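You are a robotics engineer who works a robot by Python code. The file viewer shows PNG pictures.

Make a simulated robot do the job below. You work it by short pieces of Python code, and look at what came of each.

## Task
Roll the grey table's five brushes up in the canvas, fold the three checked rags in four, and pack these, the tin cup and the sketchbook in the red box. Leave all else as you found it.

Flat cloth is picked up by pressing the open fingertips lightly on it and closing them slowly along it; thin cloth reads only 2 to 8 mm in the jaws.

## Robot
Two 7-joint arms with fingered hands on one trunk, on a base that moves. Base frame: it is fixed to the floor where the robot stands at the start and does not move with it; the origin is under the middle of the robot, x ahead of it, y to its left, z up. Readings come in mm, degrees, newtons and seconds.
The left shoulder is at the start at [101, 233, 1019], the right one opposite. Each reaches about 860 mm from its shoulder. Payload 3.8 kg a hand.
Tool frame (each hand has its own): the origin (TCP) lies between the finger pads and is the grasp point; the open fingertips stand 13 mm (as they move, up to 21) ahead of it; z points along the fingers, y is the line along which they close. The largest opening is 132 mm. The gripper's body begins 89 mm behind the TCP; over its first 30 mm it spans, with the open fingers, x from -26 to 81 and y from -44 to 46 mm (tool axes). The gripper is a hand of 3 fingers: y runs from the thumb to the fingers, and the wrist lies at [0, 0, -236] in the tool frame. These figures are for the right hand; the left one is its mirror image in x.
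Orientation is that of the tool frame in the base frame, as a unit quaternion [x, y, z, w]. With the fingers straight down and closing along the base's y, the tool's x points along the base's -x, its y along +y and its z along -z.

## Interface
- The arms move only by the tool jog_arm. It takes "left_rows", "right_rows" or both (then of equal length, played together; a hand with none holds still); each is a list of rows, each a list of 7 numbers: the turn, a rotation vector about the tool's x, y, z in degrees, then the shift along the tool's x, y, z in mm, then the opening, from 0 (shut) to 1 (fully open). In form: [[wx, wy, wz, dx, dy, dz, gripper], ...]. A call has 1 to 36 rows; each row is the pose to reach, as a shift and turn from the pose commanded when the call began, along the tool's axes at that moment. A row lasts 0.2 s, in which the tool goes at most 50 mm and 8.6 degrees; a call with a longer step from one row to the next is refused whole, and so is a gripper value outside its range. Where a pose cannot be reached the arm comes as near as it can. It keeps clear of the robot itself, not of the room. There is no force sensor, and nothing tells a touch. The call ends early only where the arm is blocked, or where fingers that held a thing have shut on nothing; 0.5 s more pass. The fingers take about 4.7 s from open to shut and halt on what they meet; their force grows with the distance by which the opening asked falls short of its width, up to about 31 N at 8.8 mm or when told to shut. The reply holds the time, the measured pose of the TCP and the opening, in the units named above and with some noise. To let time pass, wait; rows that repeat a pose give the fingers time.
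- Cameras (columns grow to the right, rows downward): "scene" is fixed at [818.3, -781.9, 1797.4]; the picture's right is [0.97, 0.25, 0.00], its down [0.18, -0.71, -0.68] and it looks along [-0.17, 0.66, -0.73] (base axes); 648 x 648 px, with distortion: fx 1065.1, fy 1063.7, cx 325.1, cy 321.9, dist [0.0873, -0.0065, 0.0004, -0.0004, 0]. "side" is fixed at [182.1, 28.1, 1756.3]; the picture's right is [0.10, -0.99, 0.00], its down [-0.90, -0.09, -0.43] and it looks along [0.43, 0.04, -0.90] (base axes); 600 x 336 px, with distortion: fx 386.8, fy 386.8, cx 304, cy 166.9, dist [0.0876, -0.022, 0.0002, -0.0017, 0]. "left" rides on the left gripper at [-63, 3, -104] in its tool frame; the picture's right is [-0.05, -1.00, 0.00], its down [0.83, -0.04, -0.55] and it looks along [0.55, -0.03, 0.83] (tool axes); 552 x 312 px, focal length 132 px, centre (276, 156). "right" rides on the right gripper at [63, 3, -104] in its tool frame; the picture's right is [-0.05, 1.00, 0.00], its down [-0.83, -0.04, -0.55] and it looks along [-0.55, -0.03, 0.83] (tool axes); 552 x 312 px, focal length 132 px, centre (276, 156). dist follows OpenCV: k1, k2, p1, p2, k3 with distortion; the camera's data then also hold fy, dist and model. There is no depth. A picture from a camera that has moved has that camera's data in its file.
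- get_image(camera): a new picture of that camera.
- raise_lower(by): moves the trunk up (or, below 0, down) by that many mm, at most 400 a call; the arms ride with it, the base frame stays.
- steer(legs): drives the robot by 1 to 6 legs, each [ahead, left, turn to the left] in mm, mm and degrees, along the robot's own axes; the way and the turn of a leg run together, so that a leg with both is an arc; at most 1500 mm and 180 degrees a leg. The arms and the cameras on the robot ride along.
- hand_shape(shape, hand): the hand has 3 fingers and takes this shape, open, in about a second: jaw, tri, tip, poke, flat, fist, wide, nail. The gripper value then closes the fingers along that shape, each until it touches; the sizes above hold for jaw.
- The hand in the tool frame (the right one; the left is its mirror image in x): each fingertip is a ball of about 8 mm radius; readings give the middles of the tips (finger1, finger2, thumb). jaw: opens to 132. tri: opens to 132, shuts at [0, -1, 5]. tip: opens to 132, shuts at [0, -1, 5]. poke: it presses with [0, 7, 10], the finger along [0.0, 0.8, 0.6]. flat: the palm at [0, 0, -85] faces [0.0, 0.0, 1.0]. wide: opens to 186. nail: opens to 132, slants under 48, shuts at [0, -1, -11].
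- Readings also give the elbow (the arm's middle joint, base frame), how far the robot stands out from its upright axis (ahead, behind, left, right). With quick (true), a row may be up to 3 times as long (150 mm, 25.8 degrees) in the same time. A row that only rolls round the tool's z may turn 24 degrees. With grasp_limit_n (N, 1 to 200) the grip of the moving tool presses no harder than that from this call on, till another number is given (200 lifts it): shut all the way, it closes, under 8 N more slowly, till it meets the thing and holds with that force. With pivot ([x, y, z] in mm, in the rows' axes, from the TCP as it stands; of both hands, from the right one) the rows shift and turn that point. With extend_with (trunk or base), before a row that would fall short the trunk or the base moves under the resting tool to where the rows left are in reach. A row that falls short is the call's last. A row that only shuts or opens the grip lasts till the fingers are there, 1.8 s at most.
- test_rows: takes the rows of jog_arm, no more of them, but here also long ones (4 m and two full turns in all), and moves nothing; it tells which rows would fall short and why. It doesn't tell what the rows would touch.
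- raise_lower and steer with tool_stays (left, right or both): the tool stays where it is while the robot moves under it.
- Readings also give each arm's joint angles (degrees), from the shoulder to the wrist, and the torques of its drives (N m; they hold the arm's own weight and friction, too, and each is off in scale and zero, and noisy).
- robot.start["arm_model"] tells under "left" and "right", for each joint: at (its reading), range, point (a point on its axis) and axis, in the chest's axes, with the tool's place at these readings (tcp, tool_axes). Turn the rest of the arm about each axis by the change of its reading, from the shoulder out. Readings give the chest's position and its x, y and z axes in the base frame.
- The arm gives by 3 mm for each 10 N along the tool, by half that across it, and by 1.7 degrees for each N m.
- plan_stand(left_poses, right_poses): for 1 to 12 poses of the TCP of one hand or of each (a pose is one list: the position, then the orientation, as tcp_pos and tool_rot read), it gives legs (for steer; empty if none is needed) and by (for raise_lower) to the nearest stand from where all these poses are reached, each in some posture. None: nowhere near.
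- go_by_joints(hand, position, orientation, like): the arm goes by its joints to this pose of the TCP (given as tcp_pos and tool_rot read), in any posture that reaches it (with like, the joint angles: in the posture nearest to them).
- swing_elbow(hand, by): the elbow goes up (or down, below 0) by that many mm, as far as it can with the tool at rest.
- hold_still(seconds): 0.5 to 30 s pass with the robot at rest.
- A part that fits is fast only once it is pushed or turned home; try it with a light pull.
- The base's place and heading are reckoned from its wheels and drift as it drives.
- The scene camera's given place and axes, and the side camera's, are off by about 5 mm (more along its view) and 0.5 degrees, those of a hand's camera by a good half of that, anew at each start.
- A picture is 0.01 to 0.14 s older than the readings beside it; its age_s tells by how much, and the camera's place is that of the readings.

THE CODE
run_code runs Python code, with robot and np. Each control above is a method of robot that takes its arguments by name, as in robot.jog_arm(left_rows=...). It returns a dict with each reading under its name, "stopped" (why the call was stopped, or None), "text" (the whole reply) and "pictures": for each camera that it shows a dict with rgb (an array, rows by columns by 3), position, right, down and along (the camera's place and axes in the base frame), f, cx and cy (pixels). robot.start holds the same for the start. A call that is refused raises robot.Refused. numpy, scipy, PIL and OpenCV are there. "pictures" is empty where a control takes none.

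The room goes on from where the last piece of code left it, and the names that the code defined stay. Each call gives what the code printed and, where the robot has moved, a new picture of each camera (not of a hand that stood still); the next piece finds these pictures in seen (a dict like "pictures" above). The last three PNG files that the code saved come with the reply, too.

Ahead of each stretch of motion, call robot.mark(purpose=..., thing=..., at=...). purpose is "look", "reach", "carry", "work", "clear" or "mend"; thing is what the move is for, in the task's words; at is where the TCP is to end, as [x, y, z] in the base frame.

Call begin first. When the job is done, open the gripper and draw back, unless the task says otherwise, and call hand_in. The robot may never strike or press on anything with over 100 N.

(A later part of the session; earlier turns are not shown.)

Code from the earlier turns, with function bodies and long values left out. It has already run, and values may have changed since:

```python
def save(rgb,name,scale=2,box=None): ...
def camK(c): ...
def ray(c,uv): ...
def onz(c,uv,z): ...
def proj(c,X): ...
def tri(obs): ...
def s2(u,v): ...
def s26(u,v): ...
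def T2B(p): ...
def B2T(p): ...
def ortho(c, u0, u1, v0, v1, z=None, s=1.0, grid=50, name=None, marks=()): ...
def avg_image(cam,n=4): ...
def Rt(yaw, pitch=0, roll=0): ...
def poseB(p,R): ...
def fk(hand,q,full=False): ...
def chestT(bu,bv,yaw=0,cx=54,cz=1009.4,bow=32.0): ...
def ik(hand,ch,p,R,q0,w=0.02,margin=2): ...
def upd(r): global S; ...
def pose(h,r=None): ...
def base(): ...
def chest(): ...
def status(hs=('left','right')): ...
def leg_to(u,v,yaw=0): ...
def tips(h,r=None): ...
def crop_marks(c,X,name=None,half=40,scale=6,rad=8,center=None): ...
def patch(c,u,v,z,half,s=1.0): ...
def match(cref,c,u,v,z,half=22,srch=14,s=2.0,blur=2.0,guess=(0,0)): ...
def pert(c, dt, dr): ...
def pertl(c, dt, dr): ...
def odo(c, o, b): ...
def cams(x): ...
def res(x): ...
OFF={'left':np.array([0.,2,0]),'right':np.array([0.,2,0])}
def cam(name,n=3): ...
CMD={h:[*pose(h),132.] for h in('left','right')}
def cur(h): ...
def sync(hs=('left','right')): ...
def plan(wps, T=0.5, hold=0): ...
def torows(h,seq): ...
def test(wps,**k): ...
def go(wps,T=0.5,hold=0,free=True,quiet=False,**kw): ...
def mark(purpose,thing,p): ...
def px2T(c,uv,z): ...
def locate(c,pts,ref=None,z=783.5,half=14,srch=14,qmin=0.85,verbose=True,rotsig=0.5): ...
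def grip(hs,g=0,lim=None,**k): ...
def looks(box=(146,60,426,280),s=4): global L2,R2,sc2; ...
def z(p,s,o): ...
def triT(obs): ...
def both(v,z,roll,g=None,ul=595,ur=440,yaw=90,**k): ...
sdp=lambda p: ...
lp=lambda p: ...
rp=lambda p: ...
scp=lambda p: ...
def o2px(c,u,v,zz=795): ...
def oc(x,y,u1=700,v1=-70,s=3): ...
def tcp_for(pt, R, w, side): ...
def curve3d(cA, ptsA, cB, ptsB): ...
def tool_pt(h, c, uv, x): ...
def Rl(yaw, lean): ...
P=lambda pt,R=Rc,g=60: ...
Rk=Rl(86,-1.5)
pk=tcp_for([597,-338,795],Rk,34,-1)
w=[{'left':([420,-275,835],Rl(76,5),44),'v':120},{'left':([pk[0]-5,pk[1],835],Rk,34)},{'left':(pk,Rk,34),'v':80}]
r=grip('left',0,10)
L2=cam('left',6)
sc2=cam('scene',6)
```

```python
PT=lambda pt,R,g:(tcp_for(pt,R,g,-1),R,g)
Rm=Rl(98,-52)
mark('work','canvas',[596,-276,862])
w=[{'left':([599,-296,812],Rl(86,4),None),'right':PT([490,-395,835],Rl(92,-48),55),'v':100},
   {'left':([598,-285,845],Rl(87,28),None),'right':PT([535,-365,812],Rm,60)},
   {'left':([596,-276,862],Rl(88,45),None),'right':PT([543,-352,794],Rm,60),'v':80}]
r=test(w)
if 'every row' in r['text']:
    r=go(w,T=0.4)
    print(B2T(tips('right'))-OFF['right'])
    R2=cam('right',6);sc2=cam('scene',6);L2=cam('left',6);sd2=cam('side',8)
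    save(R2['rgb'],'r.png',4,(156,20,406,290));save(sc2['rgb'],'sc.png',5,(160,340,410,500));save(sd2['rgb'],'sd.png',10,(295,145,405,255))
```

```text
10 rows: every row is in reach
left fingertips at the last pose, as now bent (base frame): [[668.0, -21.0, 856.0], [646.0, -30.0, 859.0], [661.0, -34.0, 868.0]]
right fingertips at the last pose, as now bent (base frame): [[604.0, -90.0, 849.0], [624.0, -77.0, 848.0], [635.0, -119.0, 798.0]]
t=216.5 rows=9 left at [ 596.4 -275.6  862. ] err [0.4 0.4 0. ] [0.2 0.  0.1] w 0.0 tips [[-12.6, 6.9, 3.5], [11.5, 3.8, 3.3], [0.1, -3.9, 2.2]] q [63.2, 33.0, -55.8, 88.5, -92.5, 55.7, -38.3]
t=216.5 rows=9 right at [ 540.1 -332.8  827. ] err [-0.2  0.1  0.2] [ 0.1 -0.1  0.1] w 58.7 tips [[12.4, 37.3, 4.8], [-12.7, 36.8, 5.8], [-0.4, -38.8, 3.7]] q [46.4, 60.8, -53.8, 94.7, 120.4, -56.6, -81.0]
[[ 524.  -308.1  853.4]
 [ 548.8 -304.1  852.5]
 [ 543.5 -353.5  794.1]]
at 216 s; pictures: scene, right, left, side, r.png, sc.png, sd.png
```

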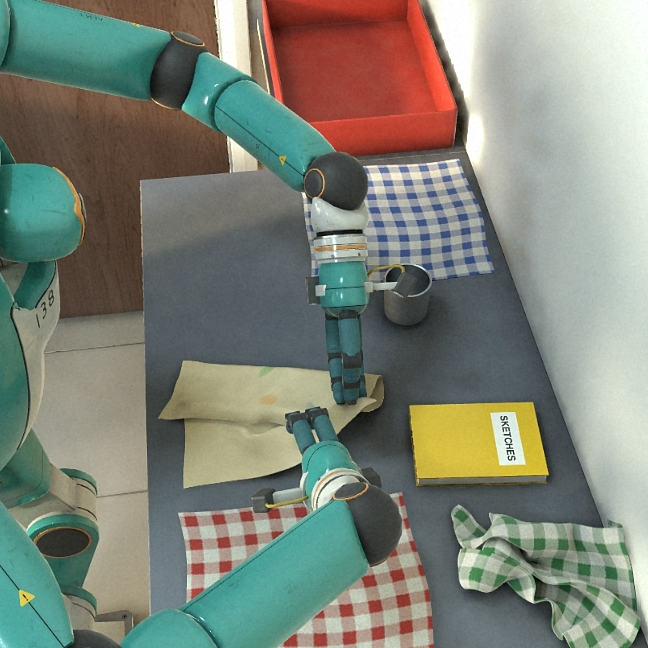

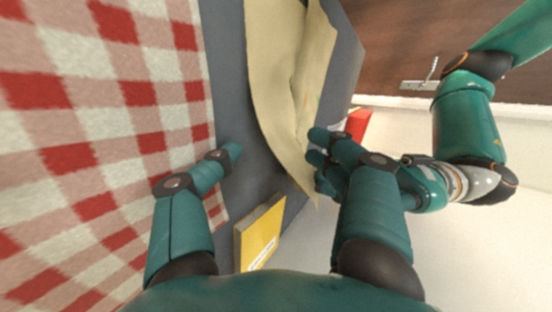

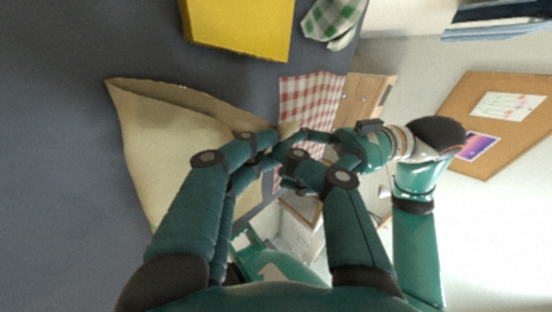

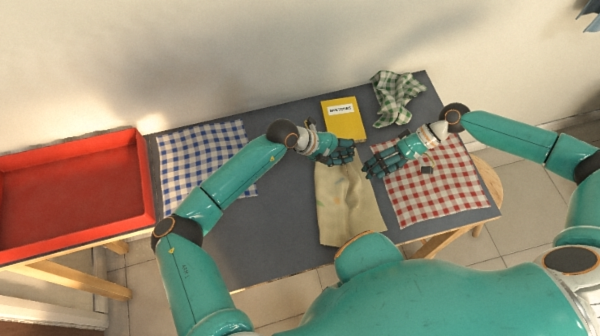

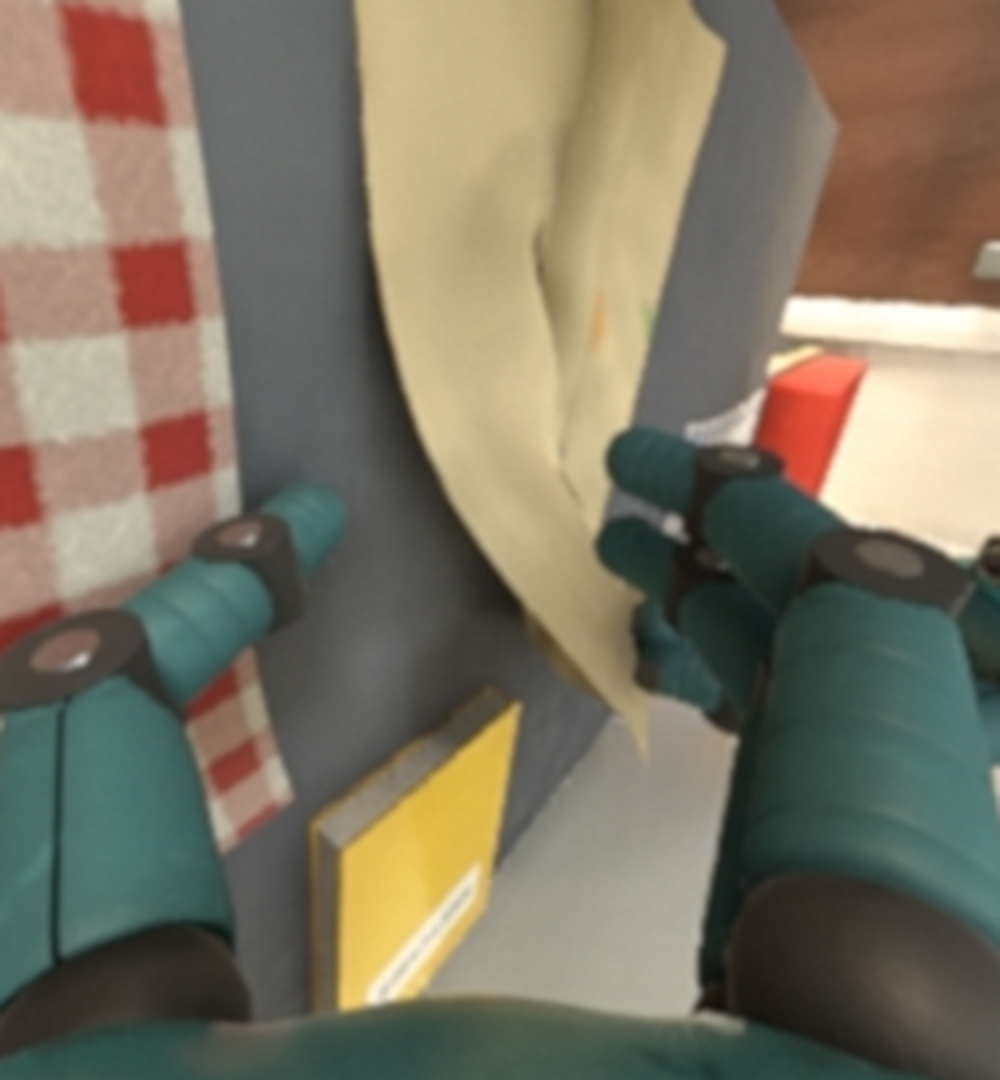

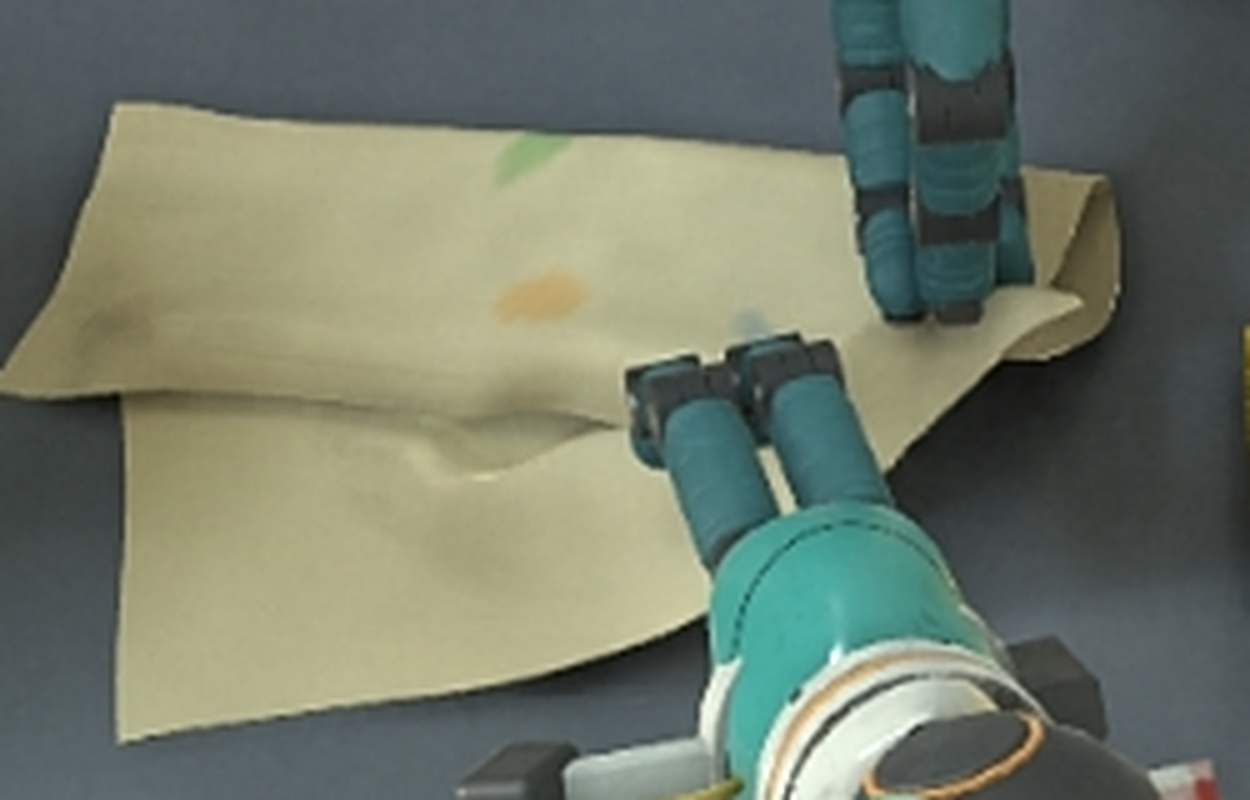

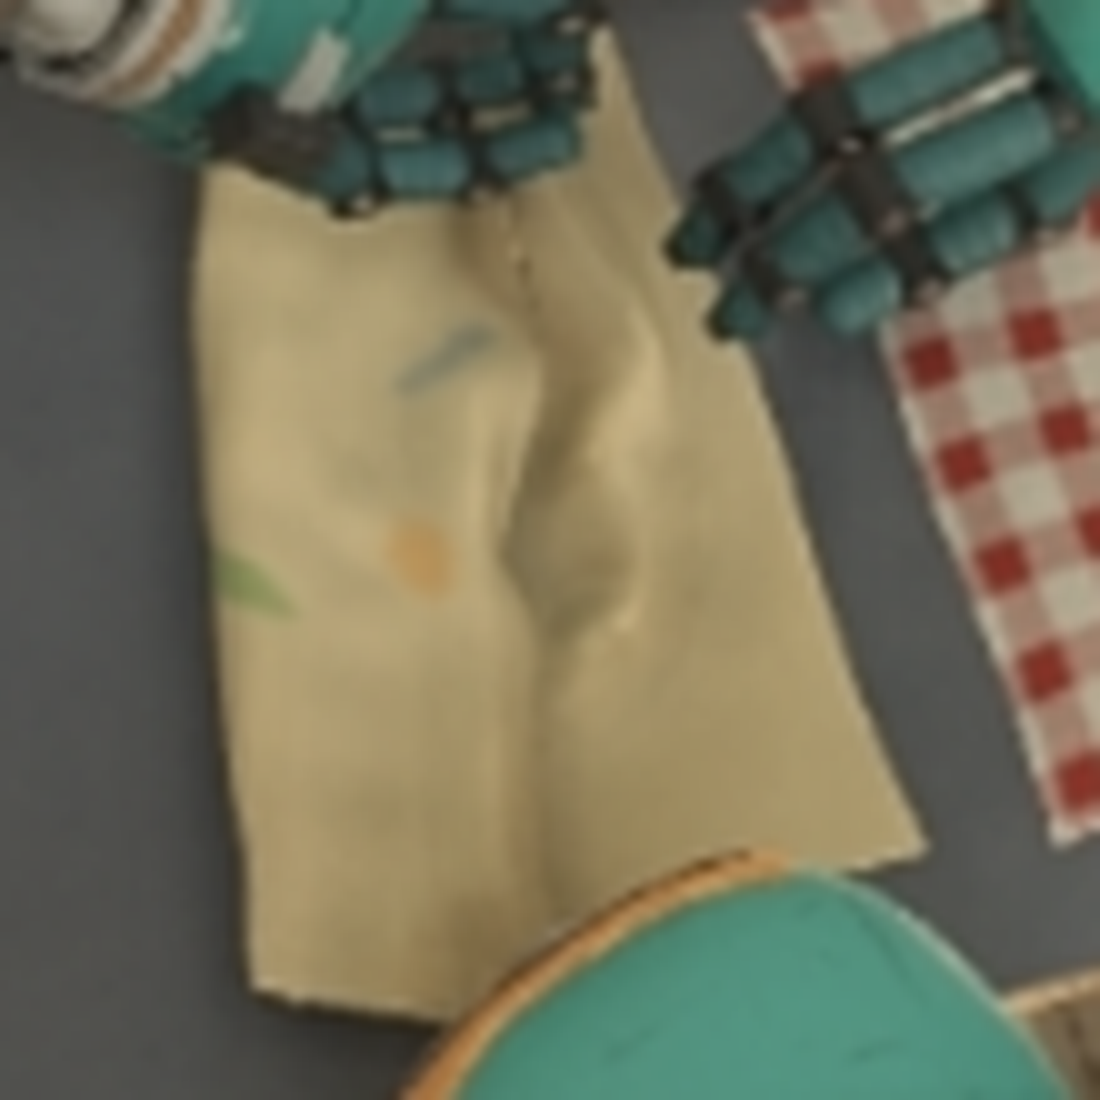

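```python
eR=[z(q,4,(156,20)) for q in [(355,0),(365,150),(378,280),(400,385),(440,485),(480,550),(525,605),(570,660),(610,705),(647,762)]]
eD=[np.array(z(q,10,(295,145)))-[1.3,0.3] for q in [(928,852),(870,740),(820,590),(780,450),(745,350),(672,205),(640,130),(610,35)]]
eS=[z(q,5,(160,340)) for q in [(118,743),(300,710),(480,685),(600,655),(705,612),(890,468),(950,410),(1005,358),(1082,303)]]
print(curve3d(sd2,eD,R2,eR).round(1));print(curve3d(sc2,eS,R2,eR).round(1));print(curve3d(sd2,eD,sc2,eS).round(1))
```

```text
[[ 398.8 -323.6  775.    82.9]
 [ 431.2 -320.1  775.    14. ]
 [ 472.5 -320.7  780.5    0.1]
 [ 510.4 -322.   789.     0.2]
 [ 536.7 -320.1  799.5    0.1]
 [ 573.5 -309.2  822.5    0. ]
 [ 590.3 -304.1  838.     0.1]
 [ 609.9 -300.   858.5    0. ]]
[[ 395.1 -318.6  775.    85. ]
 [ 436.9 -315.6  775.     2. ]
 [ 478.5 -314.7  775.     0.3]
 [ 506.8 -310.3  775.     0.2]
 [ 532.4 -302.1  775.5    0. ]
 [ 571.1 -334.   865.5    1.4]
 [ 587.1 -316.3  860.5    2. ]
 [ 602.3 -299.4  855.     2.2]
 [ 623.3 -280.3  847.5    0.3]]
[[ 397.7 -322.2  780.     0.2]
 [ 430.2 -318.9  779.     0. ]
 [ 471.9 -320.1  782.5    0. ]
 [ 509.3 -321.2  792.     0. ]
 [ 535.2 -318.9  803.5    0.1]
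 [ 571.6 -308.   827.     0. ]
 [ 588.5 -302.9  842.     0.1]
 [ 608.7 -299.3  861.     0. ]]
at 216 s; pictures: none, as the robot has not moved
```

```python
Rn=Rl(103,-52);Ro=Rl(92,-50)
mark('reach','canvas',PT([424,-294,792.5],Ro,48)[0])
w=[{'right':PT([552,-330,792],Rn,60),'v':70},{'right':PT([550,-287,792],Rn,60),'v':60},
   {'right':PT([500,-287,792],Rl(97,-52),58),'left':([595,-280,852],None,None),'v':55},
   {'right':PT([455,-290,792],Rl(93,-51),53),'left':([594,-282,846],None,None),'v':55},
   {'right':PT([424,-294,792.5],Ro,48),'v':55}]
r=test(w)
if 'every row' in r['text']:
    r=go(w,T=0.3)
    print(B2T(tips('right'))-OFF['right'])
    R2=cam('right',6);sc2=cam('scene',6);L2=cam('left',6);sd2=cam('side',8)
    save(R2['rgb'],'r.png',4,(156,20,406,290));save(sc2['rgb'],'sc.png',5,(160,340,410,500));save(sd2['rgb'],'sd.png',10,(295,145,405,255))
```

```text
19 rows: every row is in reach
left fingertips at the last pose, as now bent (base frame): [[669.0, -28.0, 841.0], [648.0, -39.0, 844.0], [660.0, -38.0, 850.0]]
right fingertips at the last pose, as now bent (base frame): [[475.0, -76.0, 845.0], [496.0, -66.0, 844.0], [506.0, -116.0, 787.0]]
t=220.6 rows=18 left at [ 593.8 -281.9  845.6] err [-0.2  0.1 -0.4] [ 0.3 -0.   0. ] w 0.0 tips [[-12.6, 6.9, 3.5], [11.5, 3.8, 3.3], [0.1, -3.9, 2.2]] q [61.7, 31.0, -55.8, 86.7, -94.1, 55.3, -39.3]
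t=220.6 rows=18 right at [ 423.4 -277.5  820. ] err [-0.  -0.1  0. ] [ 0.2 -0.   0.2] w 48.6 tips [[11.6, 32.0, 4.9], [-12.0, 32.0, 4.4], [0.1, -33.0, 3.8]] q [42.8, 68.4, -66.2, 124.2, 95.0, -32.0, -50.6]
[[ 410.8 -253.8  841.5]
 [ 434.4 -253.2  841.8]
 [ 424.  -295.7  792.2]]
at 221 s; pictures: scene, right, left, side, r.png, sc.png, sd.png
```

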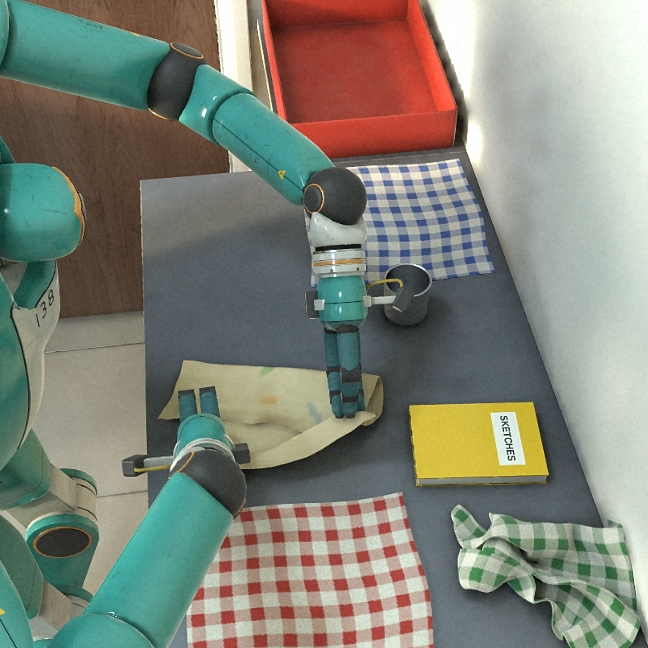

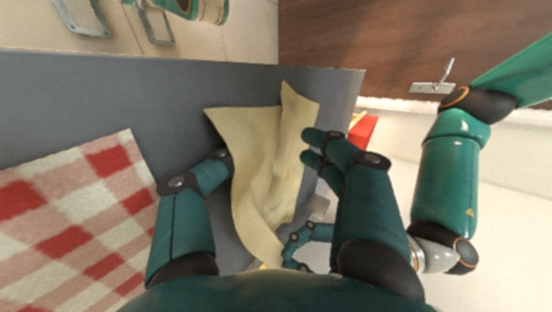

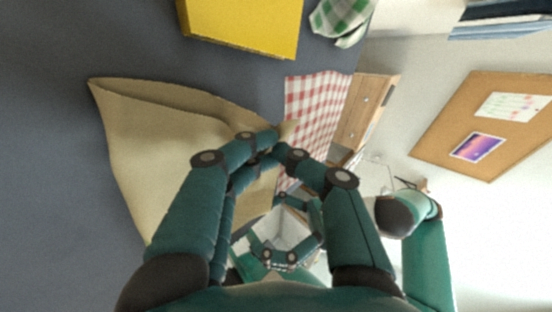

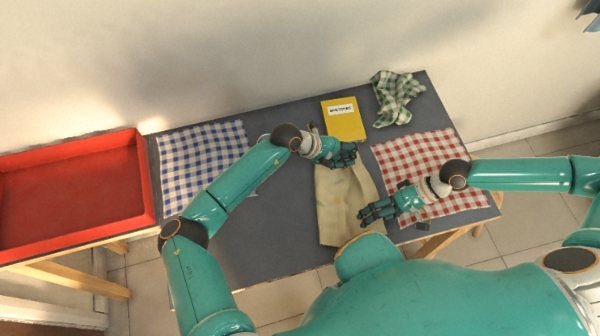

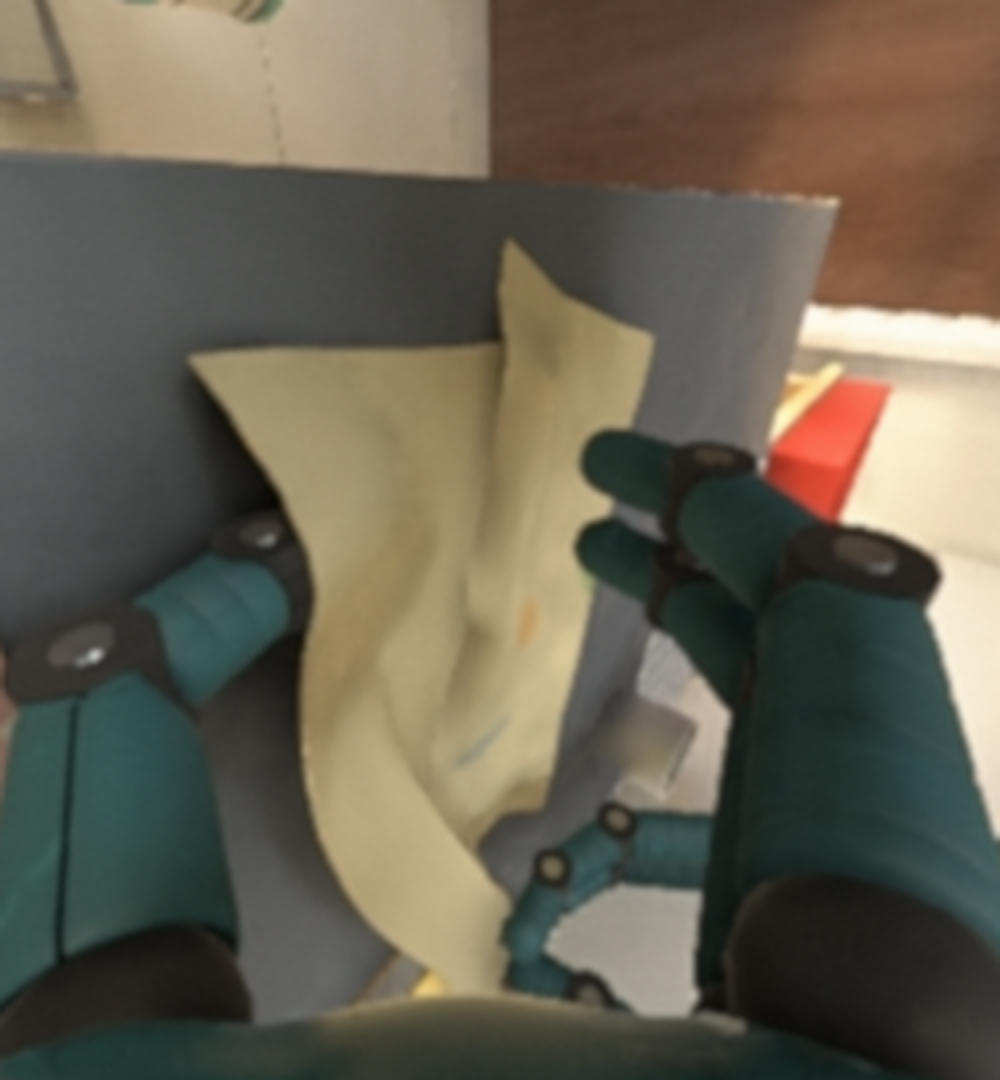

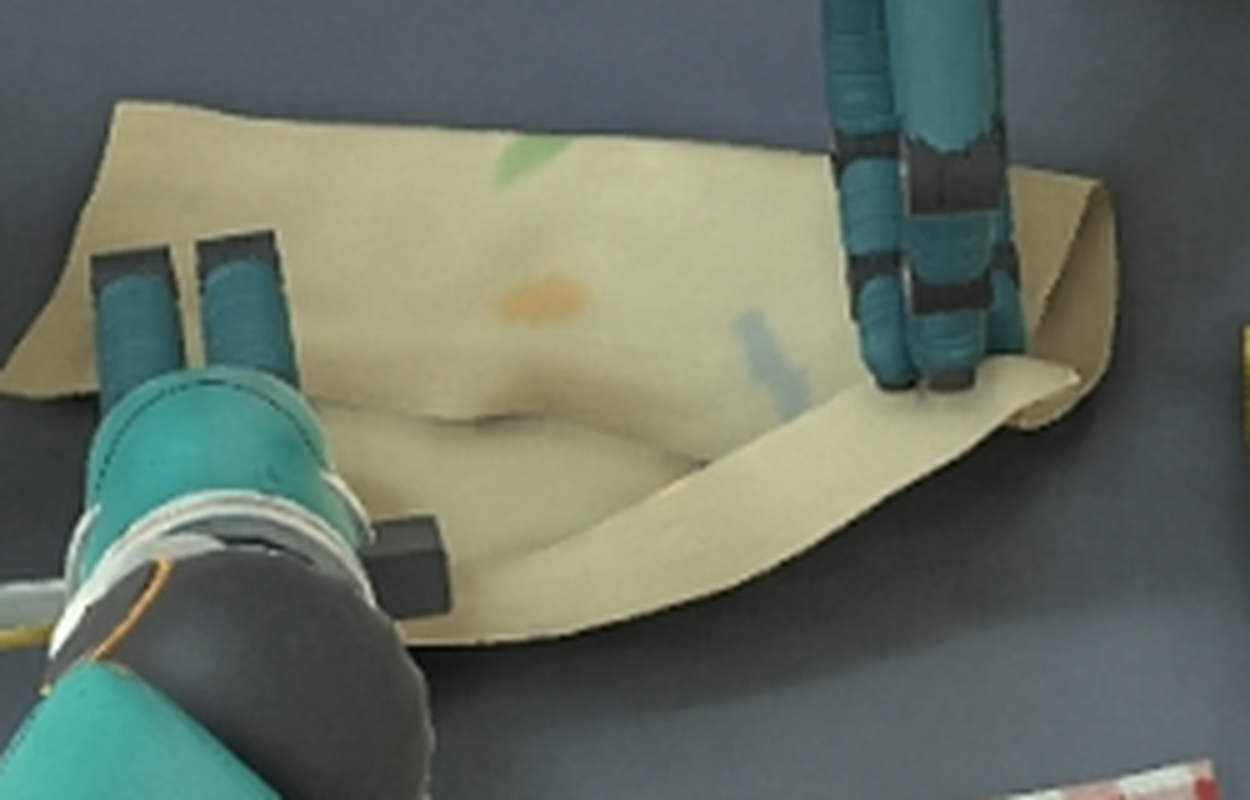

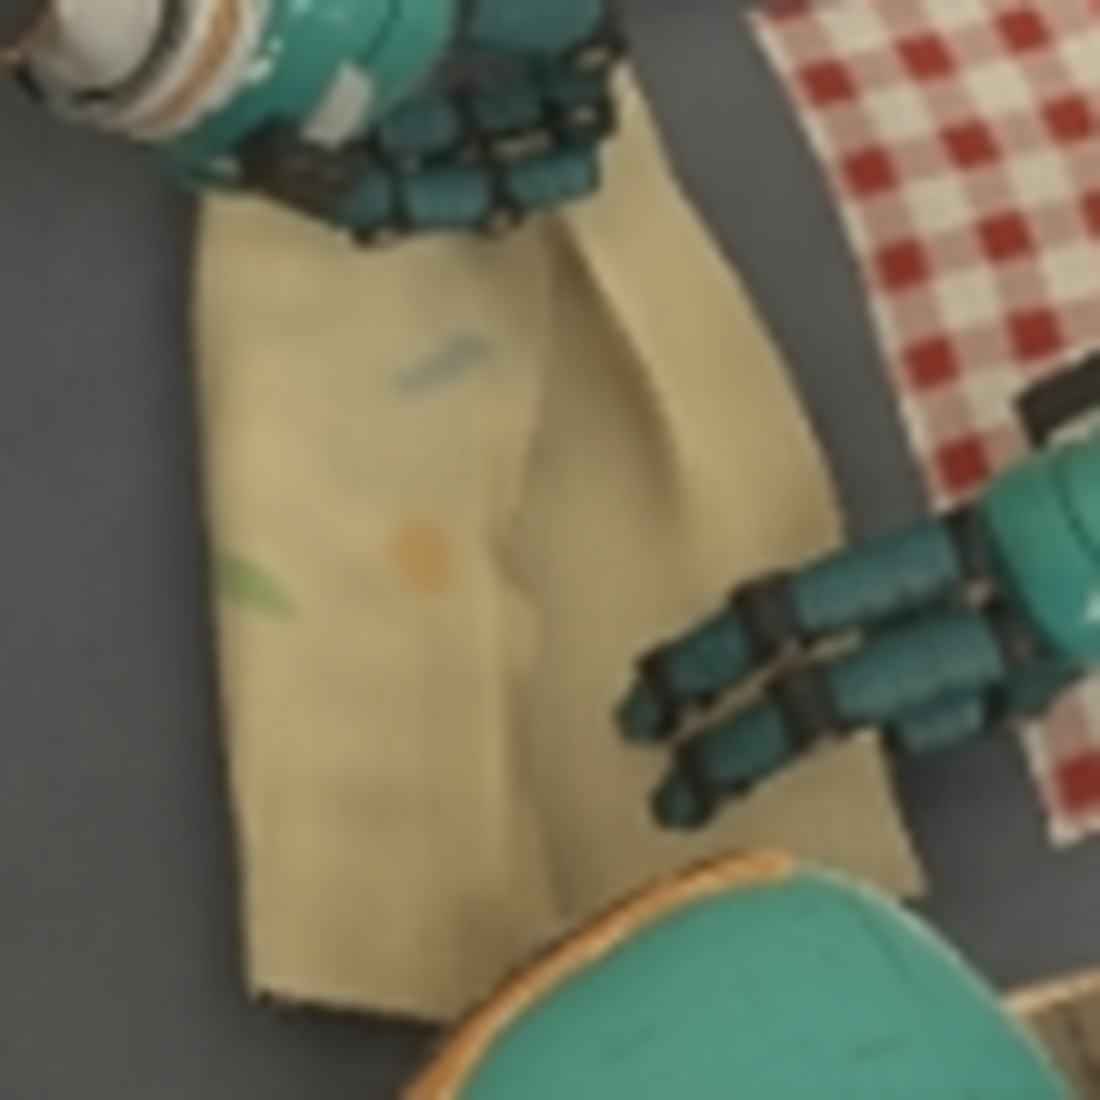

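```python
Rp=Rl(90,-36)
mark('work','canvas',PT([421,-291,799],Rp,14)[0])
r=go([{'right':PT([421,-291,799],Rp,14)}],T=0.2)
r=grip('right',0,10)
R2=cam('right',6);sc2=cam('scene',6)
save(R2['rgb'],'r.png',4,(156,20,406,290));save(sc2['rgb'],'sc.png',5,(140,340,410,500))
```

```text
t=222.5 rows=7 right at [ 421.5 -281.5  811.7] err [0.5 0.5 0. ] [ 0.1 -0.  -0.3] w 17.3 tips [[11.3, 14.2, 4.5], [-12.3, 14.3, 3.3], [0.6, -15.9, 3.0]] q [48.9, 65.8, -68.6, 130.2, 70.0, -44.4, -20.2]
t=223.7 rows=1 right at [ 421.4 -281.7  811.7] err [0.2 0.2 0. ] [ 0.  -0.  -0.2] w 0.0 tips [[12.1, 5.9, 6.1], [-11.9, 6.6, 6.6], [0.2, -7.7, 5.7]] q [48.8, 65.8, -68.6, 130.2, 70.1, -44.4, -20.3]
at 224 s; pictures: scene, right, side, r.png, sc.png
```

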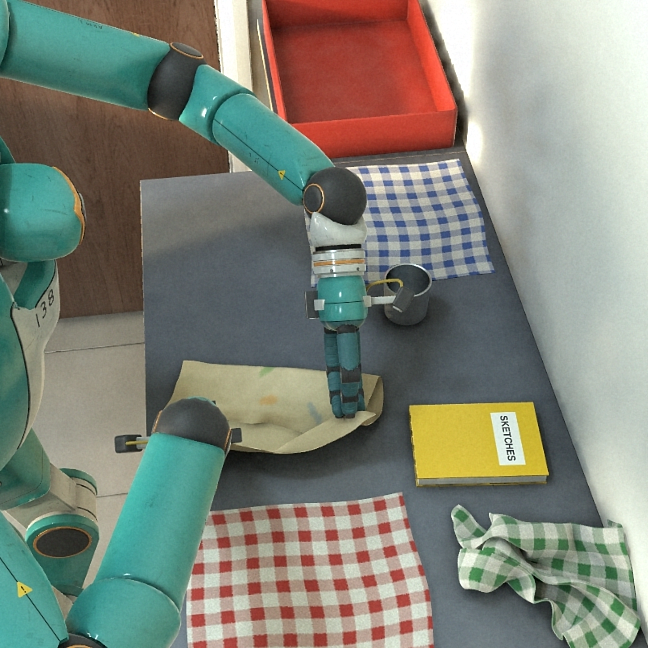

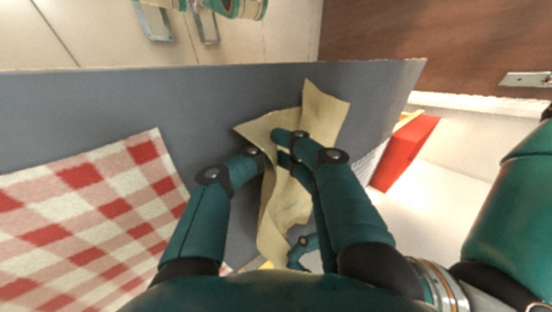

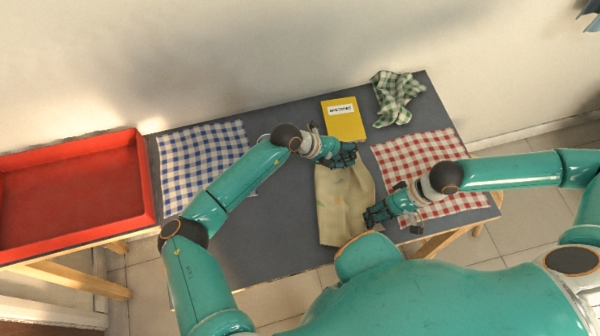

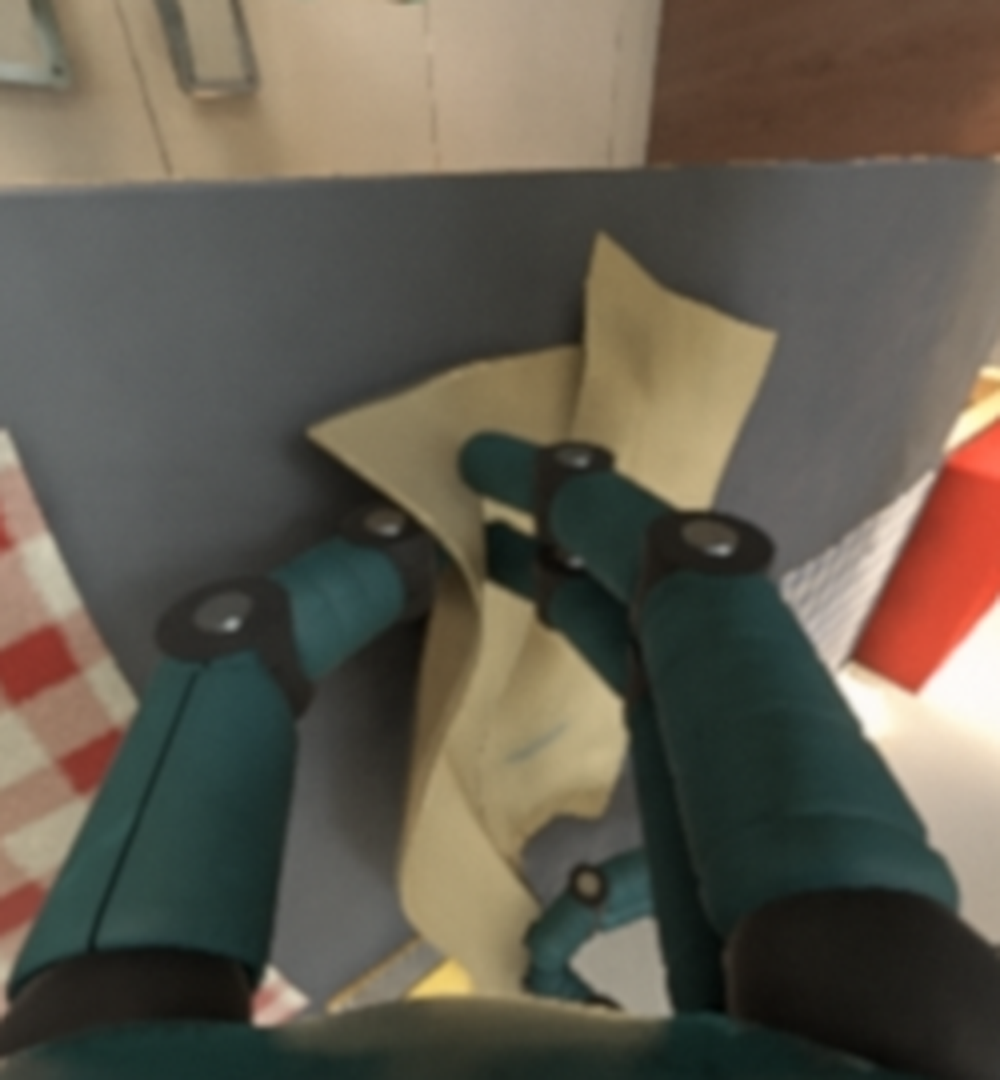

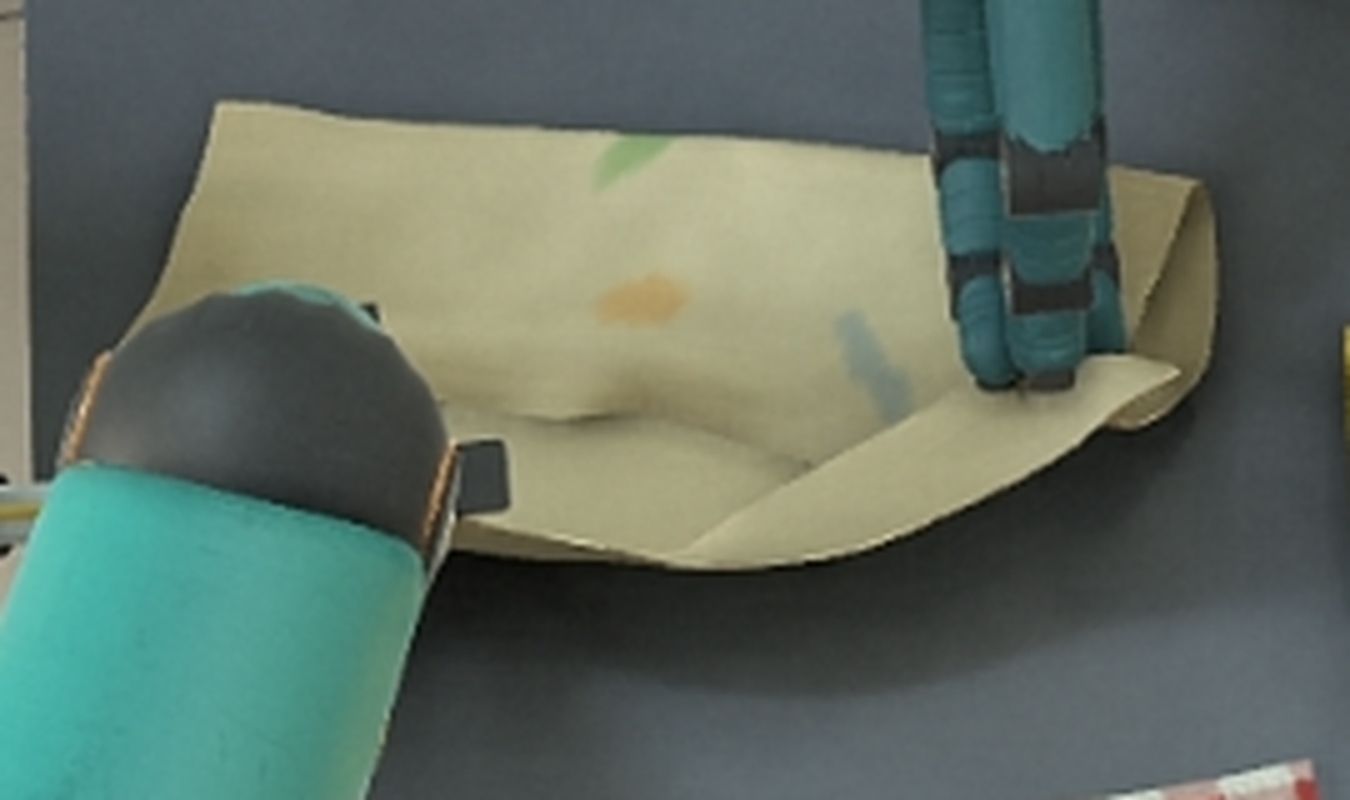

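```python
mark('work','canvas',[433,-163,817])
w=[{'right':([423,-255,852],Rl(88,-20),None),'left':([598,-256,851],Rl(87,45),None),'v':75},
   {'right':([427,-215,861],Rl(86,-5),None),'left':([602,-230,843],Rl(86,45),None),'v':75},
   {'right':([431,-181,841],Rl(84,6),None),'left':([605,-210,832],Rl(85,45),None),'v':70},
   {'right':([433,-163,818],Rl(83,12),None),'left':([607,-198,825],Rl(84,45),None),'v':60}]
r=test(w)
if 'every row' in r['text']:
    r=go(w,T=0.4)
    R2=cam('right',6);sc2=cam('scene',6);L2=cam('left',6);sd2=cam('side',8)
    save(R2['rgb'],'r.png',4,(156,20,406,290));save(L2['rgb'],'l.png',4,(146,20,396,290));save(sd2['rgb'],'sd.png',10,(280,145,390,255))
```

```text
14 rows: every row is in reach
left fingertips at the last pose, as now bent (base frame): [[650.0, 53.0, 820.0], [628.0, 44.0, 823.0], [640.0, 44.0, 829.0]]
right fingertips at the last pose, as now bent (base frame): [[451.0, 13.0, 811.0], [474.0, 19.0, 811.0], [465.0, 7.0, 814.0]]
t=227.2 rows=13 left at [ 606.9 -197.9  824.7] err [-0.1  0.1 -0.3] [-0.2  0.1 -0.2] w 0.0 tips [[-12.6, 6.9, 3.5], [11.5, 3.8, 3.3], [0.1, -3.9, 2.2]] q [56.7, 38.1, -51.5, 83.3, -83.7, 60.3, -57.8]
t=227.2 rows=13 right at [ 433.5 -163.   817.8] err [ 0.5 -0.  -0.2] [-0.3 -0.1  0. ] w 0.0 tips [[12.0, 5.4, 7.1], [-11.9, 3.8, 5.3], [0.6, -4.1, 5.2]] q [80.8, 14.7, -80.3, 100.3, 73.6, -98.2, 18.2]
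at 227 s; pictures: scene, right, left, side, r.png, l.png, sd.png
```

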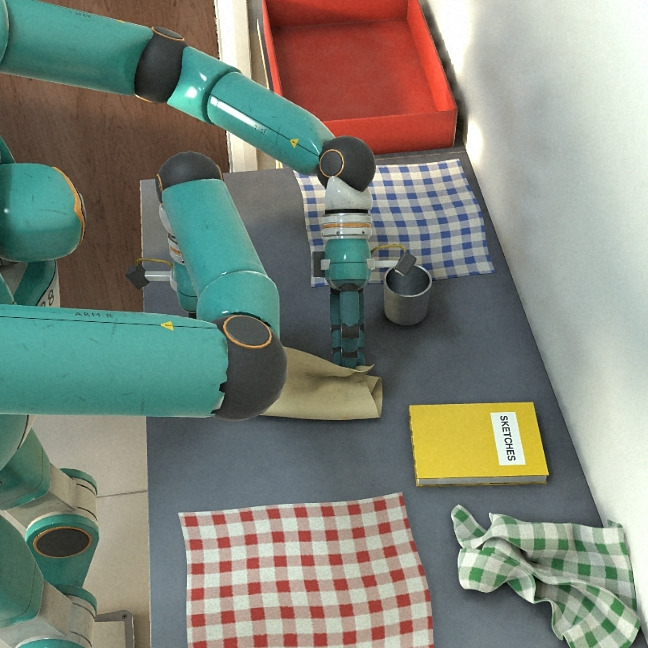

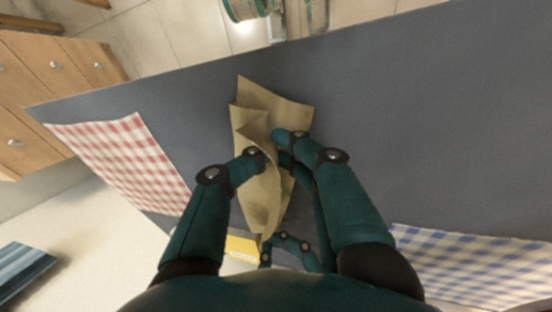

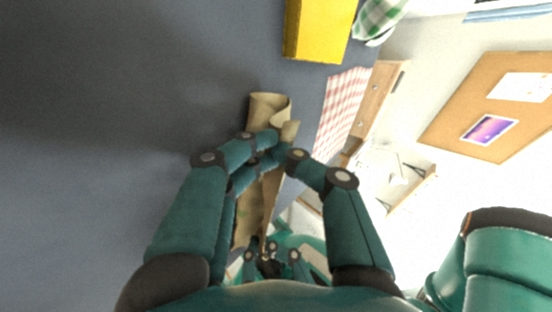

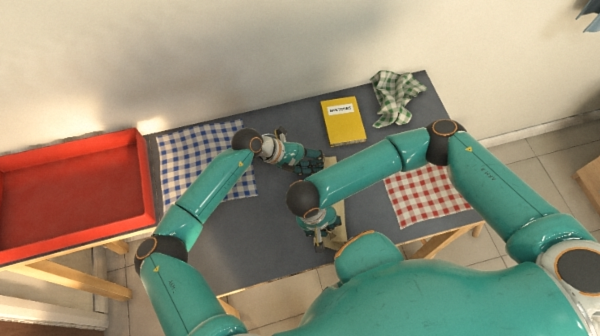

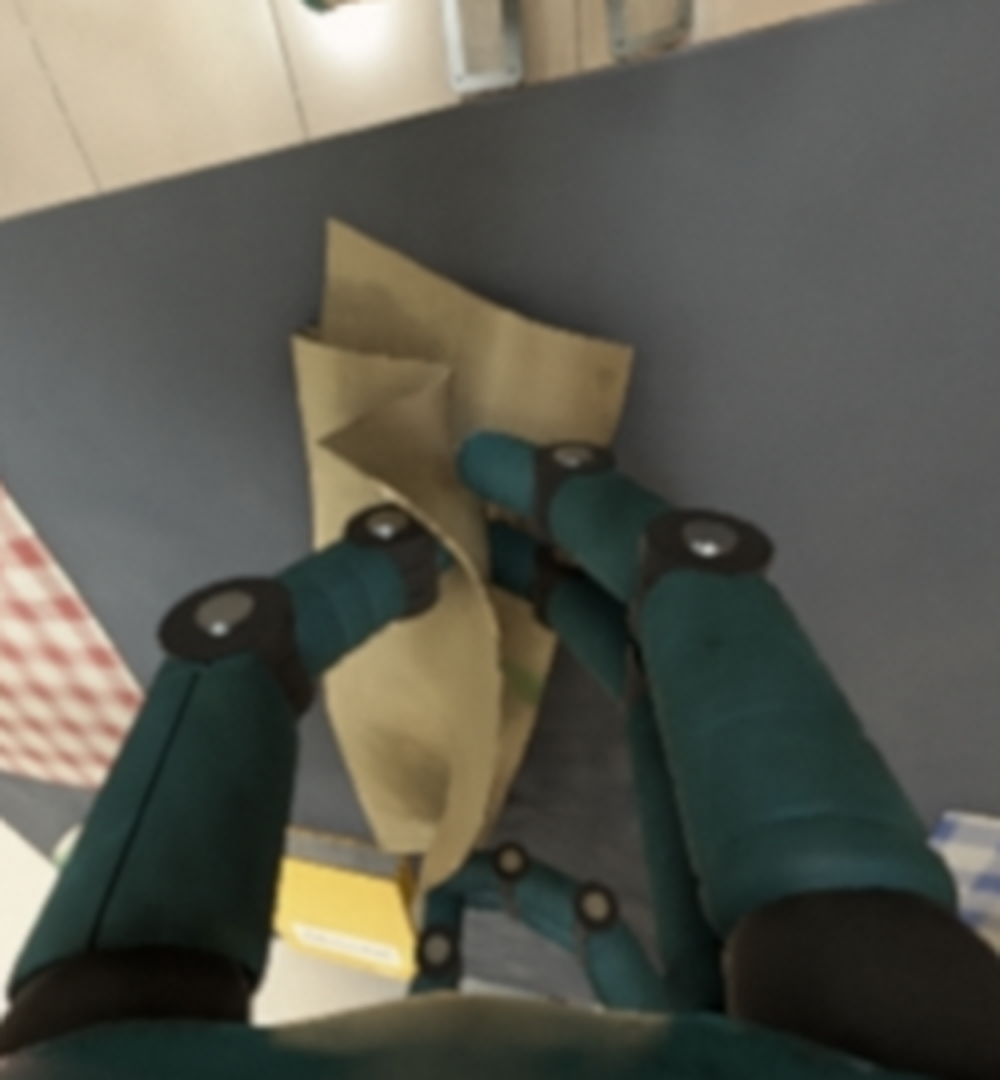

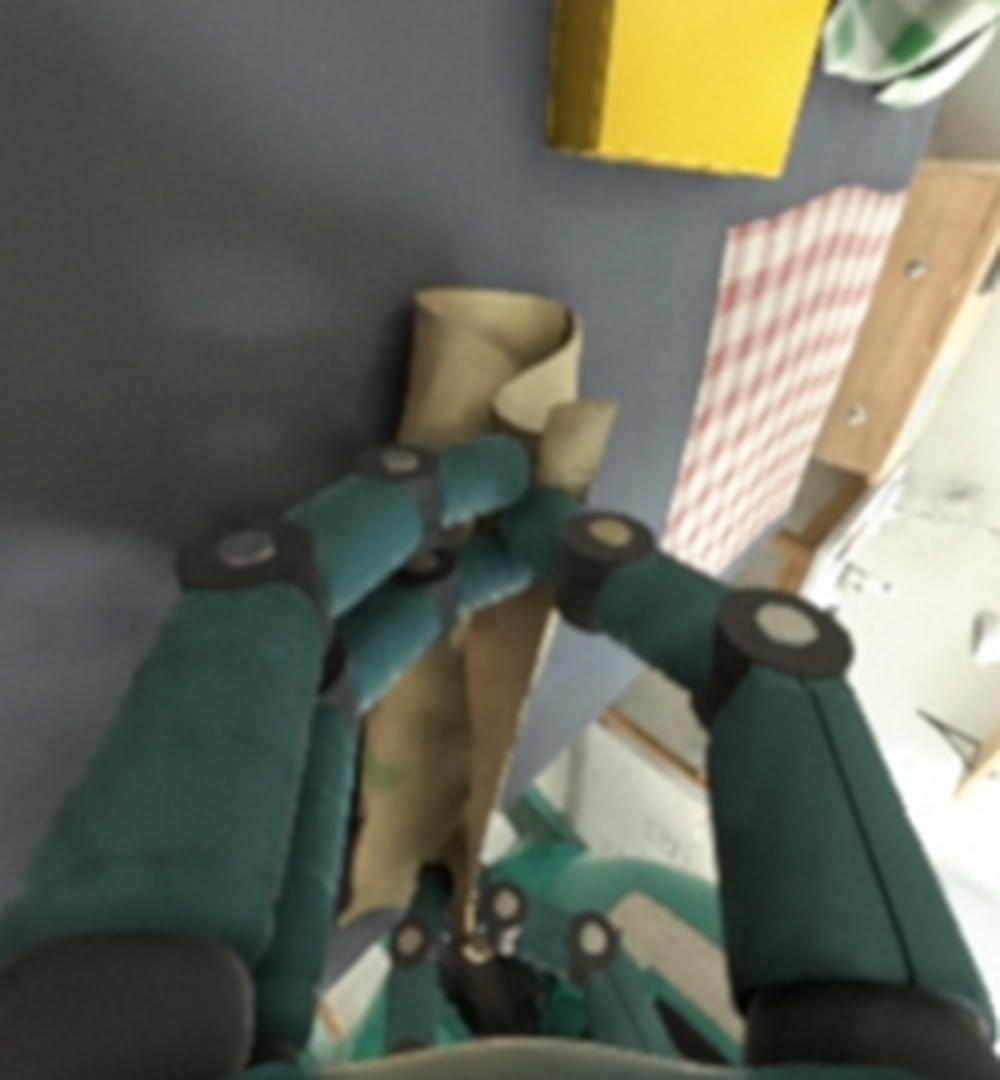

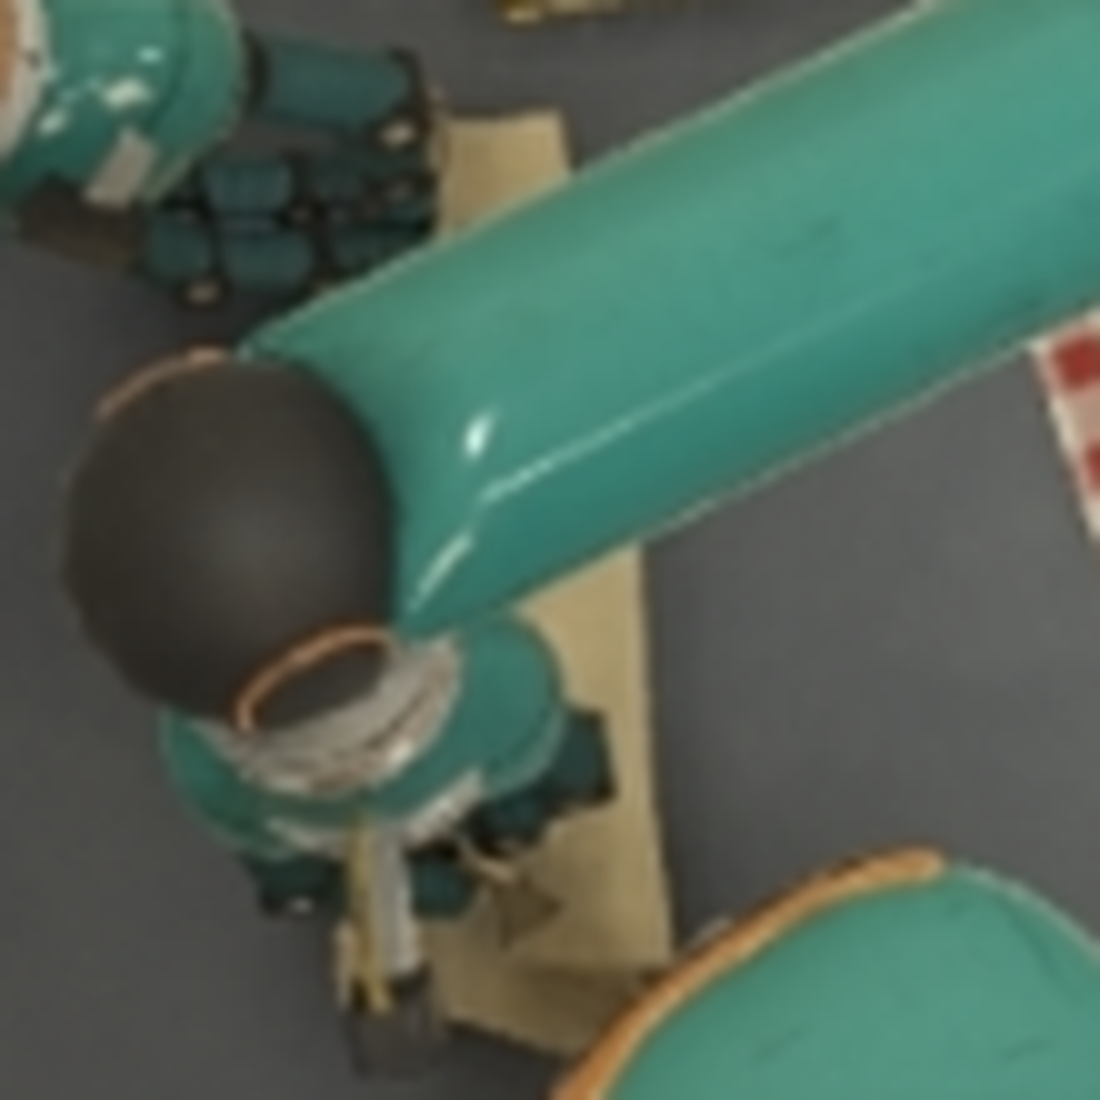

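```python
CMD['right'][2]=2
Rq=Rl(84,8)
mark('work','canvas',PT([520,-175,813],Rq,34)[0])
w=[{'right':PT([433,-167,812],Rl(83,10),20),'t':0.65},{'right':PT([432,-148,809],Rq,34)},{'right':PT([455,-163,811],Rq,34),'v':55},{'right':PT([485,-169,812.5],Rq,34),'v':55},{'right':PT([518,-174,813],Rq,34),'v':55}]
r=test(w)
if 'every row' in r['text']:
    r=go(w,T=0.3)
    print(B2T(tips('right'))-OFF['right'])
    R2=cam('right',6);sc2=cam('scene',6);L2=cam('left',6);sd2=cam('side',8)
    save(R2['rgb'],'r.png',4,(156,0,406,270));save(L2['rgb'],'l.png',4,(146,20,396,290));save(sd2['rgb'],'sd.png',10,(280,145,390,255))
```

```text
17 rows: every row is in reach
right fingertips at the last pose, as now bent (base frame): [[526.0, 59.0, 807.0], [549.0, 65.0, 808.0], [540.0, 54.0, 810.0]]
t=230.9 rows=16 right at [ 520.8 -148.9  814.6] err [0.2 0.1 0.1] [-0.  -0.  -0.2] w 34.0 tips [[11.7, 24.4, 4.9], [-11.7, 25.2, 5.1], [-0.1, -25.9, 3.3]] q [82.6, 15.1, -77.8, 84.7, 73.4, -91.7, 1.6]
[[ 511.7 -124.2  806.3]
 [ 535.  -126.   806.1]
 [ 518.1 -174.8  814.9]]
at 231 s; pictures: scene, right, side, r.png, l.png, sd.png
```

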